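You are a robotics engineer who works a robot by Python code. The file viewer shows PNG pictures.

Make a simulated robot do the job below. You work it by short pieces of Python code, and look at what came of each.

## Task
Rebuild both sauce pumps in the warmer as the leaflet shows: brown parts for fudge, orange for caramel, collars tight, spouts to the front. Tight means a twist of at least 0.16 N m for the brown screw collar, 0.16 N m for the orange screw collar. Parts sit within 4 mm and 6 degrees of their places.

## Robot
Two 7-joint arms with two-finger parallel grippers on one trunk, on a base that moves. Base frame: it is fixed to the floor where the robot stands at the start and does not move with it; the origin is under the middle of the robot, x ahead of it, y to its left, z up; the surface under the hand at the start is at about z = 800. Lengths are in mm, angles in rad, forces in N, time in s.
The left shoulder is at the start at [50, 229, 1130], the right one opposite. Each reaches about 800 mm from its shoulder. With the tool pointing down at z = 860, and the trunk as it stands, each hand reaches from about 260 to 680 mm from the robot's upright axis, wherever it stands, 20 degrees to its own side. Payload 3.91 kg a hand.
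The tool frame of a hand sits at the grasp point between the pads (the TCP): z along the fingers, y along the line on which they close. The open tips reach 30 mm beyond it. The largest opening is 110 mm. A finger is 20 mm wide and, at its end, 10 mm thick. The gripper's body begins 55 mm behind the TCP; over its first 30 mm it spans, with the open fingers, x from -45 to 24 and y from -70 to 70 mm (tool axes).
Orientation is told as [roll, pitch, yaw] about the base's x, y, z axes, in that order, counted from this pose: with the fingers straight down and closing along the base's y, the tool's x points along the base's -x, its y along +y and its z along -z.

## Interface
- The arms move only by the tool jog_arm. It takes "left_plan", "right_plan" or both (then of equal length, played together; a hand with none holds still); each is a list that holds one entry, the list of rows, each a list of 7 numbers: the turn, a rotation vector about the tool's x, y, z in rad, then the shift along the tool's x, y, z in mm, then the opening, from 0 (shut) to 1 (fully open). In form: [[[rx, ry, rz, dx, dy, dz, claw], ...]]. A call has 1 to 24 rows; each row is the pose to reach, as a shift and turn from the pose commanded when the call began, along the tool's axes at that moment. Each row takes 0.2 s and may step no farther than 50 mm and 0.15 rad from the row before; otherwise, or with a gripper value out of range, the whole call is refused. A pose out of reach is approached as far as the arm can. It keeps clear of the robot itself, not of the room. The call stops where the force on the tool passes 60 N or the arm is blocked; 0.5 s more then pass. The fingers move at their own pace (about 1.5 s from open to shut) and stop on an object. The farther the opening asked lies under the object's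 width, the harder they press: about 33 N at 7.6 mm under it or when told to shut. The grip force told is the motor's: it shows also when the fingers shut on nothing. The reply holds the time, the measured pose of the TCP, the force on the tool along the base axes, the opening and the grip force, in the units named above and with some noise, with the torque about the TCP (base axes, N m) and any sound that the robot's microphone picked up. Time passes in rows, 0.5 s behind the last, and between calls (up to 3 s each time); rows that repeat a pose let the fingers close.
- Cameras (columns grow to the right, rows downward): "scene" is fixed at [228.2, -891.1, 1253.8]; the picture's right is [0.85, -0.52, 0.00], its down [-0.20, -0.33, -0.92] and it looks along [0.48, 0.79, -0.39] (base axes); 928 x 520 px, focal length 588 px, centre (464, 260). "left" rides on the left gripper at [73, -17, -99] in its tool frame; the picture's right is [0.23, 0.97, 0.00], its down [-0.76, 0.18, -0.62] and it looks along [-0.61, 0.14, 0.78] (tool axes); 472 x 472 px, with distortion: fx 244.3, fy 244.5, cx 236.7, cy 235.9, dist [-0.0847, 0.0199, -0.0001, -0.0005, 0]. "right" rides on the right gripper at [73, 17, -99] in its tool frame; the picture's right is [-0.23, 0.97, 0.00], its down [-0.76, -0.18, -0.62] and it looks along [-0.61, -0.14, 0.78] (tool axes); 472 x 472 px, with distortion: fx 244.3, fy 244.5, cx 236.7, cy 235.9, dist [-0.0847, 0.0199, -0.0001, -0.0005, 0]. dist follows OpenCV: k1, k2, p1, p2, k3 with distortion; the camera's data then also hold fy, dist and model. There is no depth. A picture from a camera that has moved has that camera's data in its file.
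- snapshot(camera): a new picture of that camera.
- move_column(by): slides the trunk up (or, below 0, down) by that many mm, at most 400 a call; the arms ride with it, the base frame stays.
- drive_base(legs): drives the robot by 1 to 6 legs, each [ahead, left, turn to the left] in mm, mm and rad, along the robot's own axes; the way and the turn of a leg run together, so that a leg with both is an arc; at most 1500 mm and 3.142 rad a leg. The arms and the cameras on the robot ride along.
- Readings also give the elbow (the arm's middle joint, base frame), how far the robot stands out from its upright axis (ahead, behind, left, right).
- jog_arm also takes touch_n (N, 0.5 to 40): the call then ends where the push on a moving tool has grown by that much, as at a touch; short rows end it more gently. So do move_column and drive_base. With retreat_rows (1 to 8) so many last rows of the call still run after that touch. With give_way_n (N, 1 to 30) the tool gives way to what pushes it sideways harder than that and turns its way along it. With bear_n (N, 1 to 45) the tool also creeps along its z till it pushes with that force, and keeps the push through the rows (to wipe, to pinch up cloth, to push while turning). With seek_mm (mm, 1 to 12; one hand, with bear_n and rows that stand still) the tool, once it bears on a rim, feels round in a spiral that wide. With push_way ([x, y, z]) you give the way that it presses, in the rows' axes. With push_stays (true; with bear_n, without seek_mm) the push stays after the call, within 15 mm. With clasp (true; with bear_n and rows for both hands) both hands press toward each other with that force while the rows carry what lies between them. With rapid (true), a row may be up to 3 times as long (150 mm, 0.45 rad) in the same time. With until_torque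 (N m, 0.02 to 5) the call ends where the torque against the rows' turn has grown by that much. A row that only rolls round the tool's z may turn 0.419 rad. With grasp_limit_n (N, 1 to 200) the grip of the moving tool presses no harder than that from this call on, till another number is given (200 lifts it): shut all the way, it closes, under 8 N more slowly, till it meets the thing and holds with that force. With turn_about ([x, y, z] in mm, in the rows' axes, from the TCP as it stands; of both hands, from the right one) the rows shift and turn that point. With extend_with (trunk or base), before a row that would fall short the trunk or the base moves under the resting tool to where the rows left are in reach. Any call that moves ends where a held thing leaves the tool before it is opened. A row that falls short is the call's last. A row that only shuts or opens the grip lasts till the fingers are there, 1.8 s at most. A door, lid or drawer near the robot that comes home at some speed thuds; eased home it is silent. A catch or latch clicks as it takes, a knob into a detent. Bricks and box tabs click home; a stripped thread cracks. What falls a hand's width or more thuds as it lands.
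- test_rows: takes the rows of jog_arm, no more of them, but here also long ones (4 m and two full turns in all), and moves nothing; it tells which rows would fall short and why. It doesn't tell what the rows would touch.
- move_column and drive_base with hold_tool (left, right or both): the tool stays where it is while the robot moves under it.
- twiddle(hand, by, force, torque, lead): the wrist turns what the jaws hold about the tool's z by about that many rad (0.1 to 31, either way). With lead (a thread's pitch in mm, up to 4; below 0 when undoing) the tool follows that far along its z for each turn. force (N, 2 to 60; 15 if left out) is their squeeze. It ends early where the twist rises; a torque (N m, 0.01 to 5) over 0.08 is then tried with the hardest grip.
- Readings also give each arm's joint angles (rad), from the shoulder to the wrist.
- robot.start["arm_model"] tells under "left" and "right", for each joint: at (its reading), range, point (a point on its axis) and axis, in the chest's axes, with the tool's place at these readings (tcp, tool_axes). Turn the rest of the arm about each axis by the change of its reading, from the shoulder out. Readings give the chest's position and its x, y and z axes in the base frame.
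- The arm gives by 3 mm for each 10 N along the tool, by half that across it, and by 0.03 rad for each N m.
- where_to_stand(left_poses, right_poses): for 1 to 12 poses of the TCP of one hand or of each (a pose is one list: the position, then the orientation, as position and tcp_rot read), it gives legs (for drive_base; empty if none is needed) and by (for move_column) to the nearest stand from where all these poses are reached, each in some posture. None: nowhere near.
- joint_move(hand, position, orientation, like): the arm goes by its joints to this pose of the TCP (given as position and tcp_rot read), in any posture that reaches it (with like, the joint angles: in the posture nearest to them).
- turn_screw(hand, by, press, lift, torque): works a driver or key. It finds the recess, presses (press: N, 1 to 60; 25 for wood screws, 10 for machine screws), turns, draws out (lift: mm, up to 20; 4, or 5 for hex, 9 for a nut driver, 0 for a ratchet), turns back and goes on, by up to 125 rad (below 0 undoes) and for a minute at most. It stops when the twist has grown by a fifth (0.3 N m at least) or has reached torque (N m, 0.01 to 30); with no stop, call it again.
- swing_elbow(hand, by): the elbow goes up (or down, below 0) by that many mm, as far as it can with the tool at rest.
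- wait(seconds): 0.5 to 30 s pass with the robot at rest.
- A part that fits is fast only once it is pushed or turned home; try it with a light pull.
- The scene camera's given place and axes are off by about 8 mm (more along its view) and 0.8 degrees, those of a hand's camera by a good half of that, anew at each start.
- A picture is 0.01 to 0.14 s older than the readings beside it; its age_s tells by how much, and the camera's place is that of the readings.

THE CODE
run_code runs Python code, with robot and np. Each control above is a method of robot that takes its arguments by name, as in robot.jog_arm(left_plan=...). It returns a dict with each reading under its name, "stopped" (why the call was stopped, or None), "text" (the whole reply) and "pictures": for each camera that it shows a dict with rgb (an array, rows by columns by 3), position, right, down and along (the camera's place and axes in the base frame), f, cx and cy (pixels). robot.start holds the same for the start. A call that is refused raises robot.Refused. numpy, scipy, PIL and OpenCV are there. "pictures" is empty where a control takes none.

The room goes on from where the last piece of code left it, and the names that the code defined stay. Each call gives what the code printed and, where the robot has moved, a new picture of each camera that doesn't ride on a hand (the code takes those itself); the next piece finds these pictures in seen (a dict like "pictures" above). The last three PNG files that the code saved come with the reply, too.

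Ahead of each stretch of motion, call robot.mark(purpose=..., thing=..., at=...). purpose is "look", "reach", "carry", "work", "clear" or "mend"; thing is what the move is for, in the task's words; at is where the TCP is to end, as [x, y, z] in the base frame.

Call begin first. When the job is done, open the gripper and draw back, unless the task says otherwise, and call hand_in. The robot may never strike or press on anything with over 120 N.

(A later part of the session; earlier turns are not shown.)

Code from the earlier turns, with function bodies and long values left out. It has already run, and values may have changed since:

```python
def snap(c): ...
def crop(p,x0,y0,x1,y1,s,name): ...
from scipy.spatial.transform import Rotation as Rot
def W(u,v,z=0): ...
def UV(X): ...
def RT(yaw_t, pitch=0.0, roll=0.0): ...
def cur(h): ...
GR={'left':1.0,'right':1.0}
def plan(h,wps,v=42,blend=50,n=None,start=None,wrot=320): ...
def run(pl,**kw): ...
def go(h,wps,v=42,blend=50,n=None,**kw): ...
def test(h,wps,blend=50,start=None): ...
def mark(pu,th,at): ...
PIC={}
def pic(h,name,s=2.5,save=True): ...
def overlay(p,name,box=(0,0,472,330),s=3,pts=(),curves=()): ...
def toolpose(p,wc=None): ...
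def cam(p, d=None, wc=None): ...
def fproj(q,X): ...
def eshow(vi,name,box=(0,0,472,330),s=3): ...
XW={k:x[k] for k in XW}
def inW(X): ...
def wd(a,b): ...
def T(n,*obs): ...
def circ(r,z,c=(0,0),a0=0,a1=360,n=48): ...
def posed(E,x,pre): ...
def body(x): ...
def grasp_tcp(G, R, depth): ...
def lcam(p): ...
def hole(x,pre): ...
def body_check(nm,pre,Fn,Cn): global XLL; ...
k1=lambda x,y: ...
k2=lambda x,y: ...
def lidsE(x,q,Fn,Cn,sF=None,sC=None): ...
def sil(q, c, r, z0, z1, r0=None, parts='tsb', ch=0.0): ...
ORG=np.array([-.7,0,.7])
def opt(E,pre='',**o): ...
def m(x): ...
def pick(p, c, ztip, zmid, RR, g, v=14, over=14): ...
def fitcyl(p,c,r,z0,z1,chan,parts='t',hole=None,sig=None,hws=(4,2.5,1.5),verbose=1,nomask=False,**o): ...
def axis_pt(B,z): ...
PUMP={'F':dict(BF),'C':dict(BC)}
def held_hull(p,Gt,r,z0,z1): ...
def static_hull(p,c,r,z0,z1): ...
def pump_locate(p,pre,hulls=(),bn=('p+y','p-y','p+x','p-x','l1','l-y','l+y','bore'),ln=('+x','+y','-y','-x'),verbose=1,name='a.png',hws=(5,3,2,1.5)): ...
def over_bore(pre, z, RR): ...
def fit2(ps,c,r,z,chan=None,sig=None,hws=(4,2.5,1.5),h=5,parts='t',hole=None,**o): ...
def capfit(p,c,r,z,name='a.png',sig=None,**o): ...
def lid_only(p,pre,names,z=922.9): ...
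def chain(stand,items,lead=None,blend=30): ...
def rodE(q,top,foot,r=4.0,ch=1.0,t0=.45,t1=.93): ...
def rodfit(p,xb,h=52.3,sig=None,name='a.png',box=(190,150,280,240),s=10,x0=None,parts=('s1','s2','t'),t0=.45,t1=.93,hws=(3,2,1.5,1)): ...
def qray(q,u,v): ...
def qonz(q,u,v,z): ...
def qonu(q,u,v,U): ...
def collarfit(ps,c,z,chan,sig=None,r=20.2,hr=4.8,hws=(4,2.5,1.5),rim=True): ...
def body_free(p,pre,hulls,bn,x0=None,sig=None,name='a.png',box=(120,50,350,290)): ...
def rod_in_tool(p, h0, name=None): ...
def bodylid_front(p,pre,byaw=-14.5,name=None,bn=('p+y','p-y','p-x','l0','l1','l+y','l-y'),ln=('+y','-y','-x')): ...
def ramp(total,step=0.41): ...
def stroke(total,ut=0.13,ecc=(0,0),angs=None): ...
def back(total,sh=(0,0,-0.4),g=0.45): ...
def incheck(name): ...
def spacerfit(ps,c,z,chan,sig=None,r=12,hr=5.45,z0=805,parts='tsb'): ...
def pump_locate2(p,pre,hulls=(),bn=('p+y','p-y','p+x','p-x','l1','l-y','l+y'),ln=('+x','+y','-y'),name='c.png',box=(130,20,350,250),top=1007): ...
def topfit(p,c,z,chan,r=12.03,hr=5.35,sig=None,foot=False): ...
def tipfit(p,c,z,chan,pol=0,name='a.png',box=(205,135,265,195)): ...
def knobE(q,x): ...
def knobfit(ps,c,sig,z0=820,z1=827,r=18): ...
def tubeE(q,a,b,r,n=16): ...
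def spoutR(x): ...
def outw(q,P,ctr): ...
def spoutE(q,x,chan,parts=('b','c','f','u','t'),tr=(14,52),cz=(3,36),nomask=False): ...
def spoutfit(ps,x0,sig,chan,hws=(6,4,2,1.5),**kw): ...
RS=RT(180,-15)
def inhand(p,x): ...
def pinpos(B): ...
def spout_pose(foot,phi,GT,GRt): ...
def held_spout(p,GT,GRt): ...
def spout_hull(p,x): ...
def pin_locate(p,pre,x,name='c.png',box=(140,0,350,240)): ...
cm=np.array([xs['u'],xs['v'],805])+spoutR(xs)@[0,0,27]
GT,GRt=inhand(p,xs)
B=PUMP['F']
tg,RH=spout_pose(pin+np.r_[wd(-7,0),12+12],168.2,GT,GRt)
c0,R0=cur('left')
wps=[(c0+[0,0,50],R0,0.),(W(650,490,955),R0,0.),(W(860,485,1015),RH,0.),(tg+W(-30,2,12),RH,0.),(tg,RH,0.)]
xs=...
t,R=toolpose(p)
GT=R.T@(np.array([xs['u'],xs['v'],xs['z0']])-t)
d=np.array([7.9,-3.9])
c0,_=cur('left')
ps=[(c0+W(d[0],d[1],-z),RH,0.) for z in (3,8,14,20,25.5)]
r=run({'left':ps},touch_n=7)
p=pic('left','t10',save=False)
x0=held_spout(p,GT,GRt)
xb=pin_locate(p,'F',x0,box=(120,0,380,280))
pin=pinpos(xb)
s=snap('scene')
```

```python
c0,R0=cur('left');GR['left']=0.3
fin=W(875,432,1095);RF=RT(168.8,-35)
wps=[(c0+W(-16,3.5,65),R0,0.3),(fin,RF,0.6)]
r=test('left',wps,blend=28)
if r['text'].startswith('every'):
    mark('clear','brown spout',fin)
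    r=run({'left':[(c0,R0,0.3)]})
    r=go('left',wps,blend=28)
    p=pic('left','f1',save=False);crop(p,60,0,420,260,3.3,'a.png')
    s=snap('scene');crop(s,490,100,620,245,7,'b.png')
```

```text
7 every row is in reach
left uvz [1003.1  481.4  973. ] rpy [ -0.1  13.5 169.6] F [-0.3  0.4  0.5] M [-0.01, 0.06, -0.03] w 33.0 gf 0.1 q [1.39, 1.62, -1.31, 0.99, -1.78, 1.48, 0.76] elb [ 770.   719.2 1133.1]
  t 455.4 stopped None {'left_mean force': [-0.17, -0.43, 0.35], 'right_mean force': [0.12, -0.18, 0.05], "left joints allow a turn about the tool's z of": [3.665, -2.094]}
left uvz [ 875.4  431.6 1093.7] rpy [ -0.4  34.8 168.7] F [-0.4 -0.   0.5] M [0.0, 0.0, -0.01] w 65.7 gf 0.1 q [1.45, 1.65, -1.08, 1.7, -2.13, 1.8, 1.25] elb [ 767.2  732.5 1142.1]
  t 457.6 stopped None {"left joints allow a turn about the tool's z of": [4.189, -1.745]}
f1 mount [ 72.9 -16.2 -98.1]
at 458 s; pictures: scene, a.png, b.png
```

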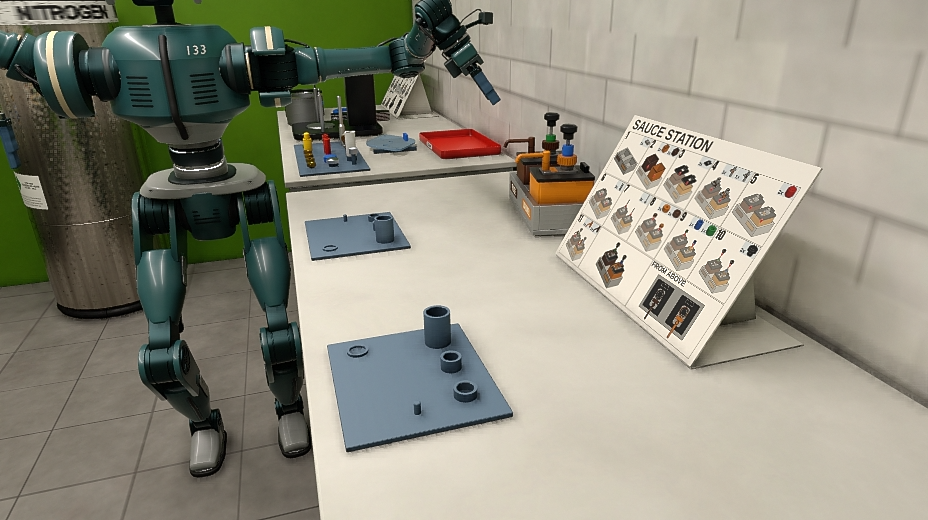

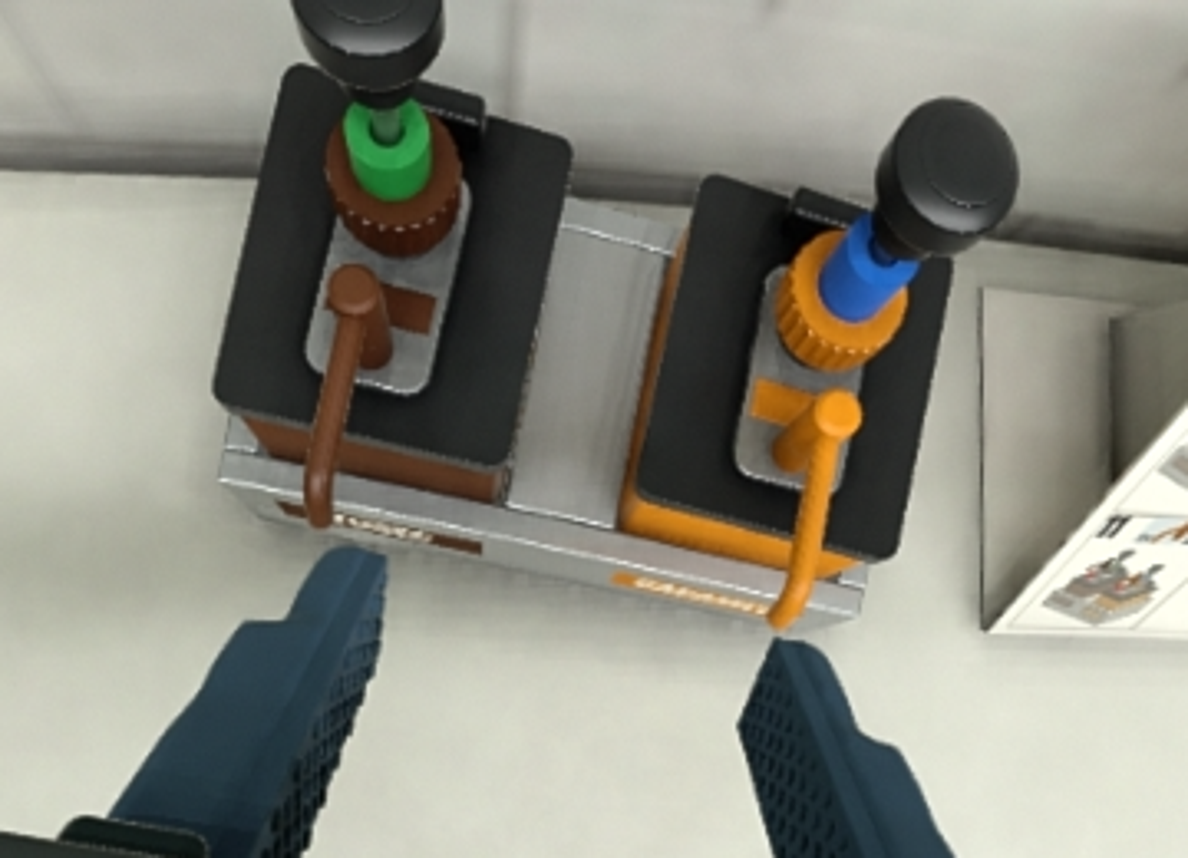

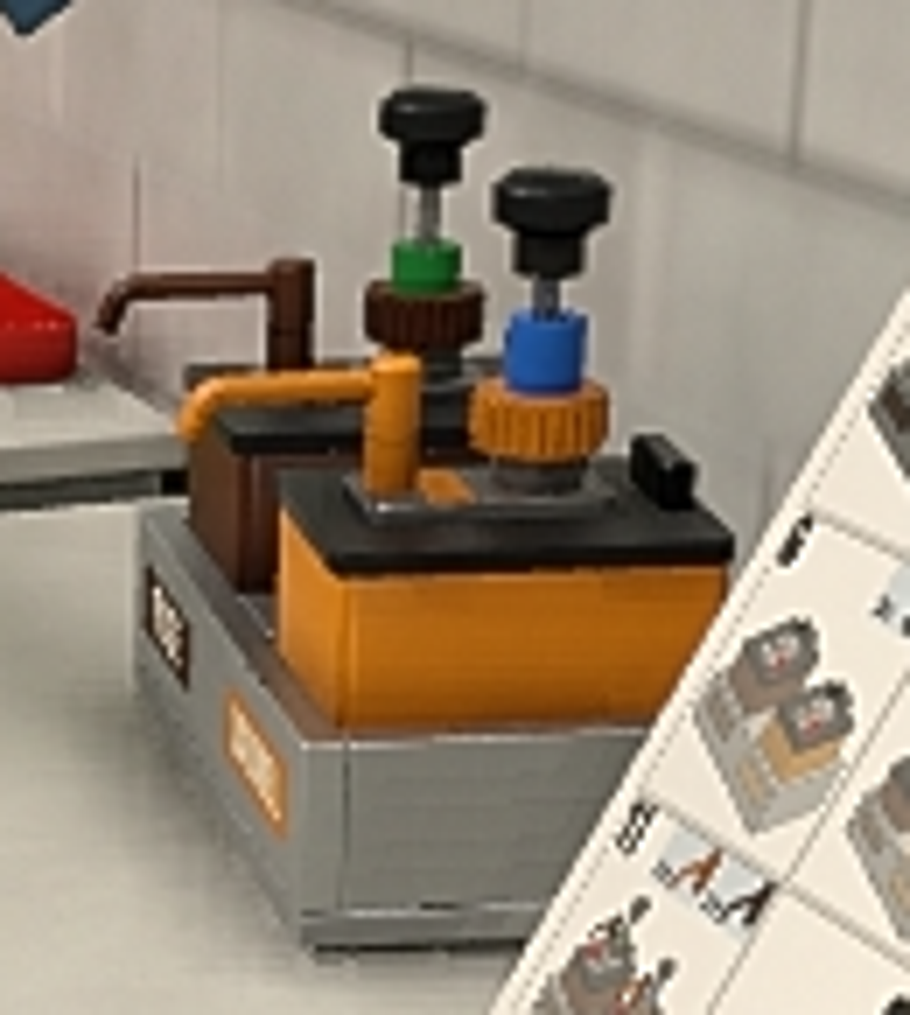

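```python
p=PIC['f1']
for pre_,ch in (('F',ORG),('C',ORG)):
    B=PUMP[pre_];pin=pinpos(B)
    xl=lid_only(p,pre_,('+y','-y','-x'),923.0)
    x=spoutfit([p],dict(u=pin[0],v=pin[1],z0=928.5,phi=168.4,lf=0,lr=0),dict(u=2,v=2,z0=2,phi=3,lf=1,lr=1),ch,parts=('c','t','u','b'),tr=(14,50),hws=(4,2.5,1.5))
    print(pre_,'lid in warmer',inW([xl['lu'],xl['lv'],0])[:2],'lid yaw',round(xl['lyaw']-XW['wyaw'],1),'spout foot in warmer',inW([x['u'],x['v'],x['z0']]),'heading off front',round(x['phi']-180-XW['wyaw'],1))
    eshow(0,f'{pre_}.png',(120,40,350,210),5)
s=snap('scene');crop(s,550,110,830,370,4.2,'l.png')
```

```text
z0=926.51(1.52)  phi=167.73(0.30)  lf=1.01(0.51)  lr=-1.28(0.38)  u=1009.17(0.69)  v=480.92(0.24)
n 104 med|r| 0.12
F lid in warmer [ 0.7 75.3] lid yaw -1.2 spout foot in warmer [-31.8  78.4 926.5] heading off front -1.1
z0=927.05(1.49)  phi=168.27(0.37)  lf=0.81(0.50)  lr=0.61(0.45)  u=977.87(0.54)  v=329.08(0.60)
n 100 med|r| 0.07
C lid in warmer [ -2.1 -75.3] lid yaw -1.7 spout foot in warmer [-33.  -76.6 927. ] heading off front -0.5
at 458 s; pictures: F.png, C.png, l.png
```

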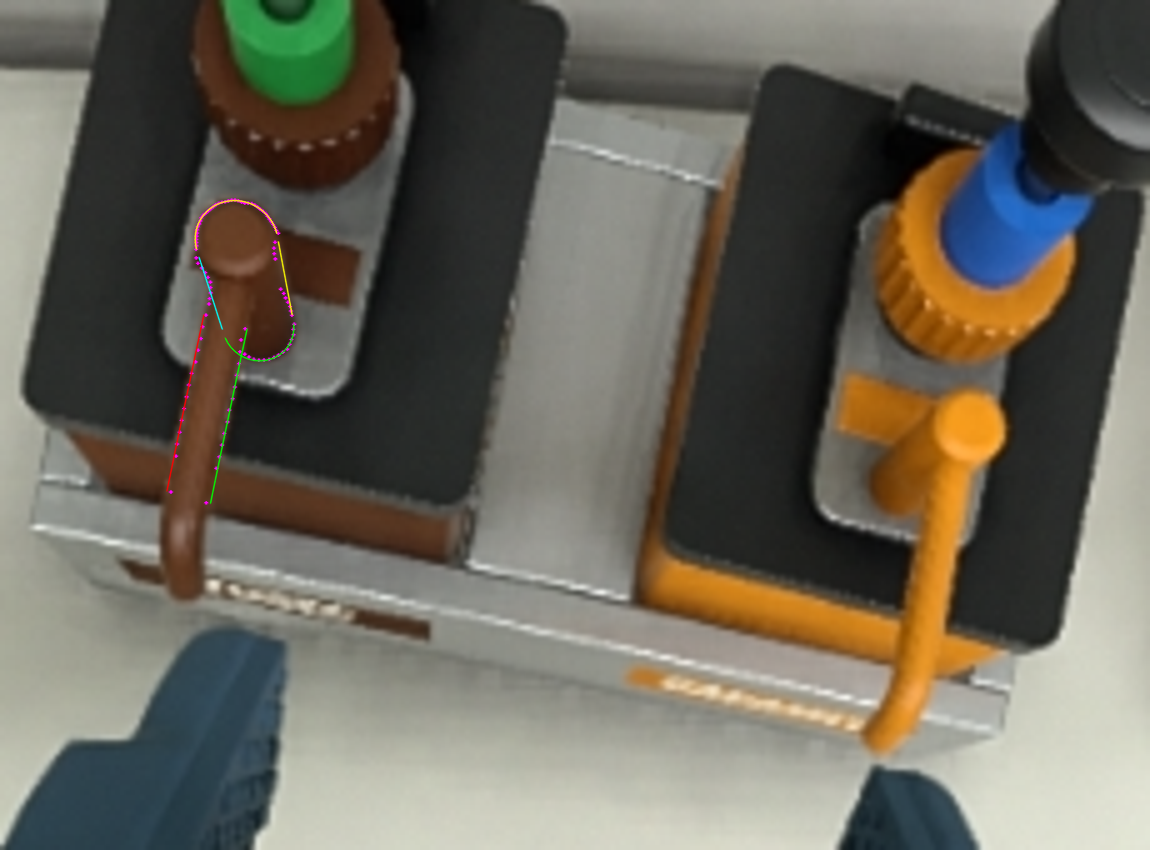

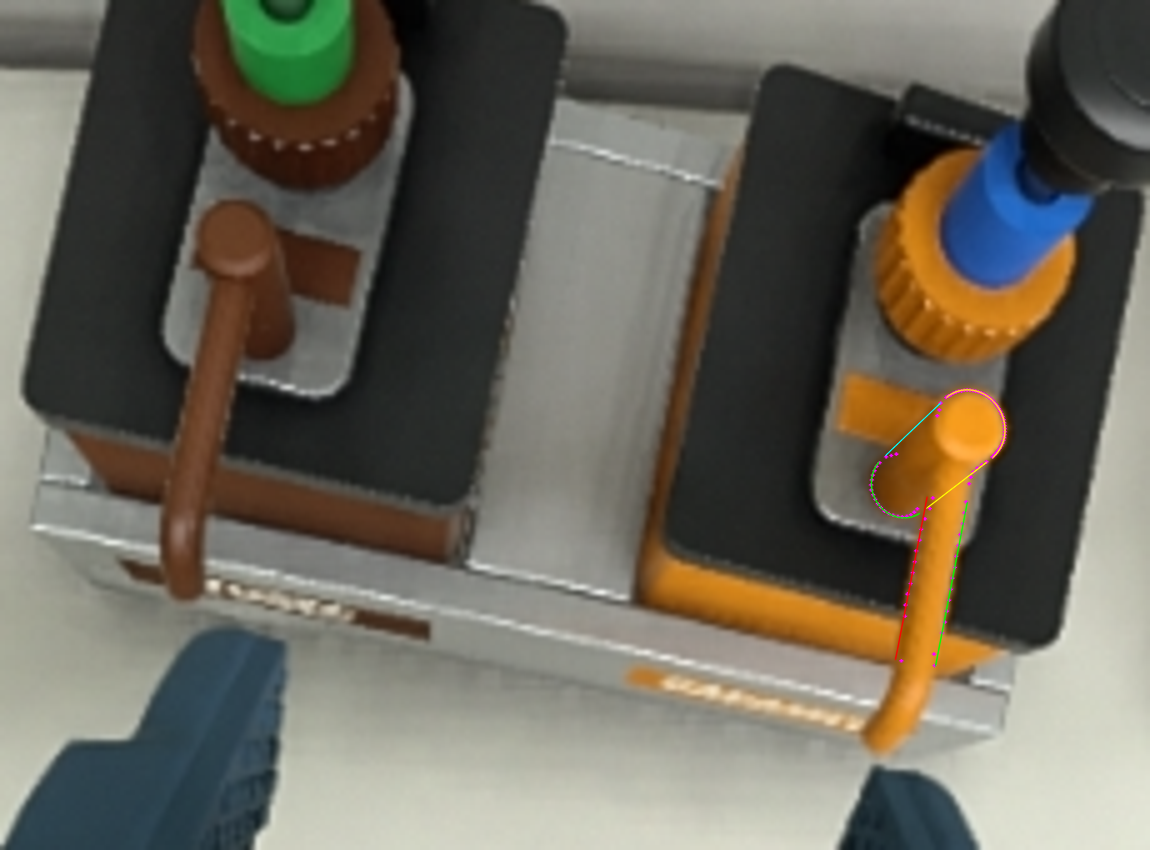

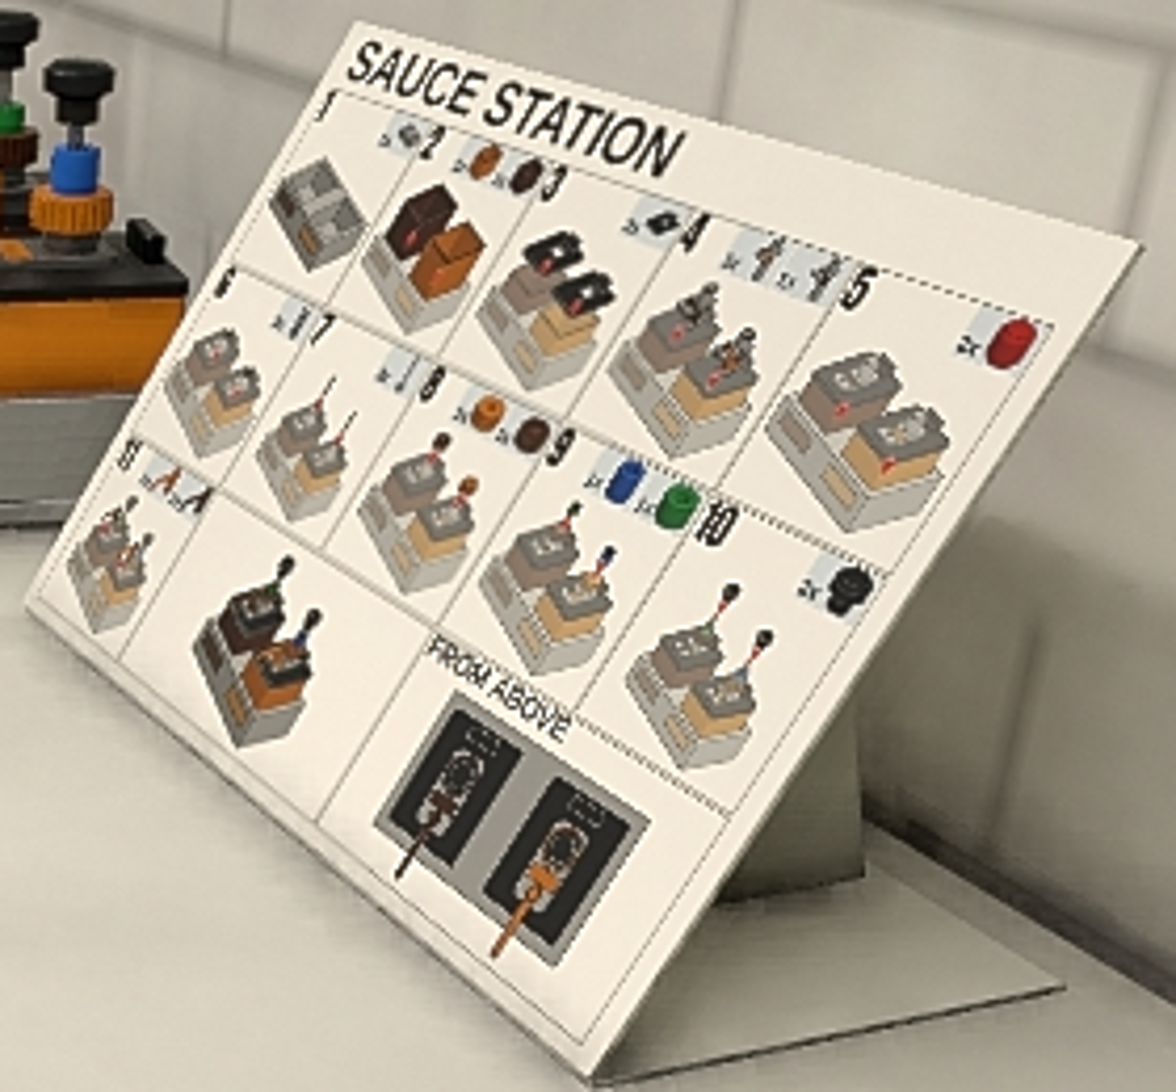

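Request:
hand_in()

```text
Handed in.
```

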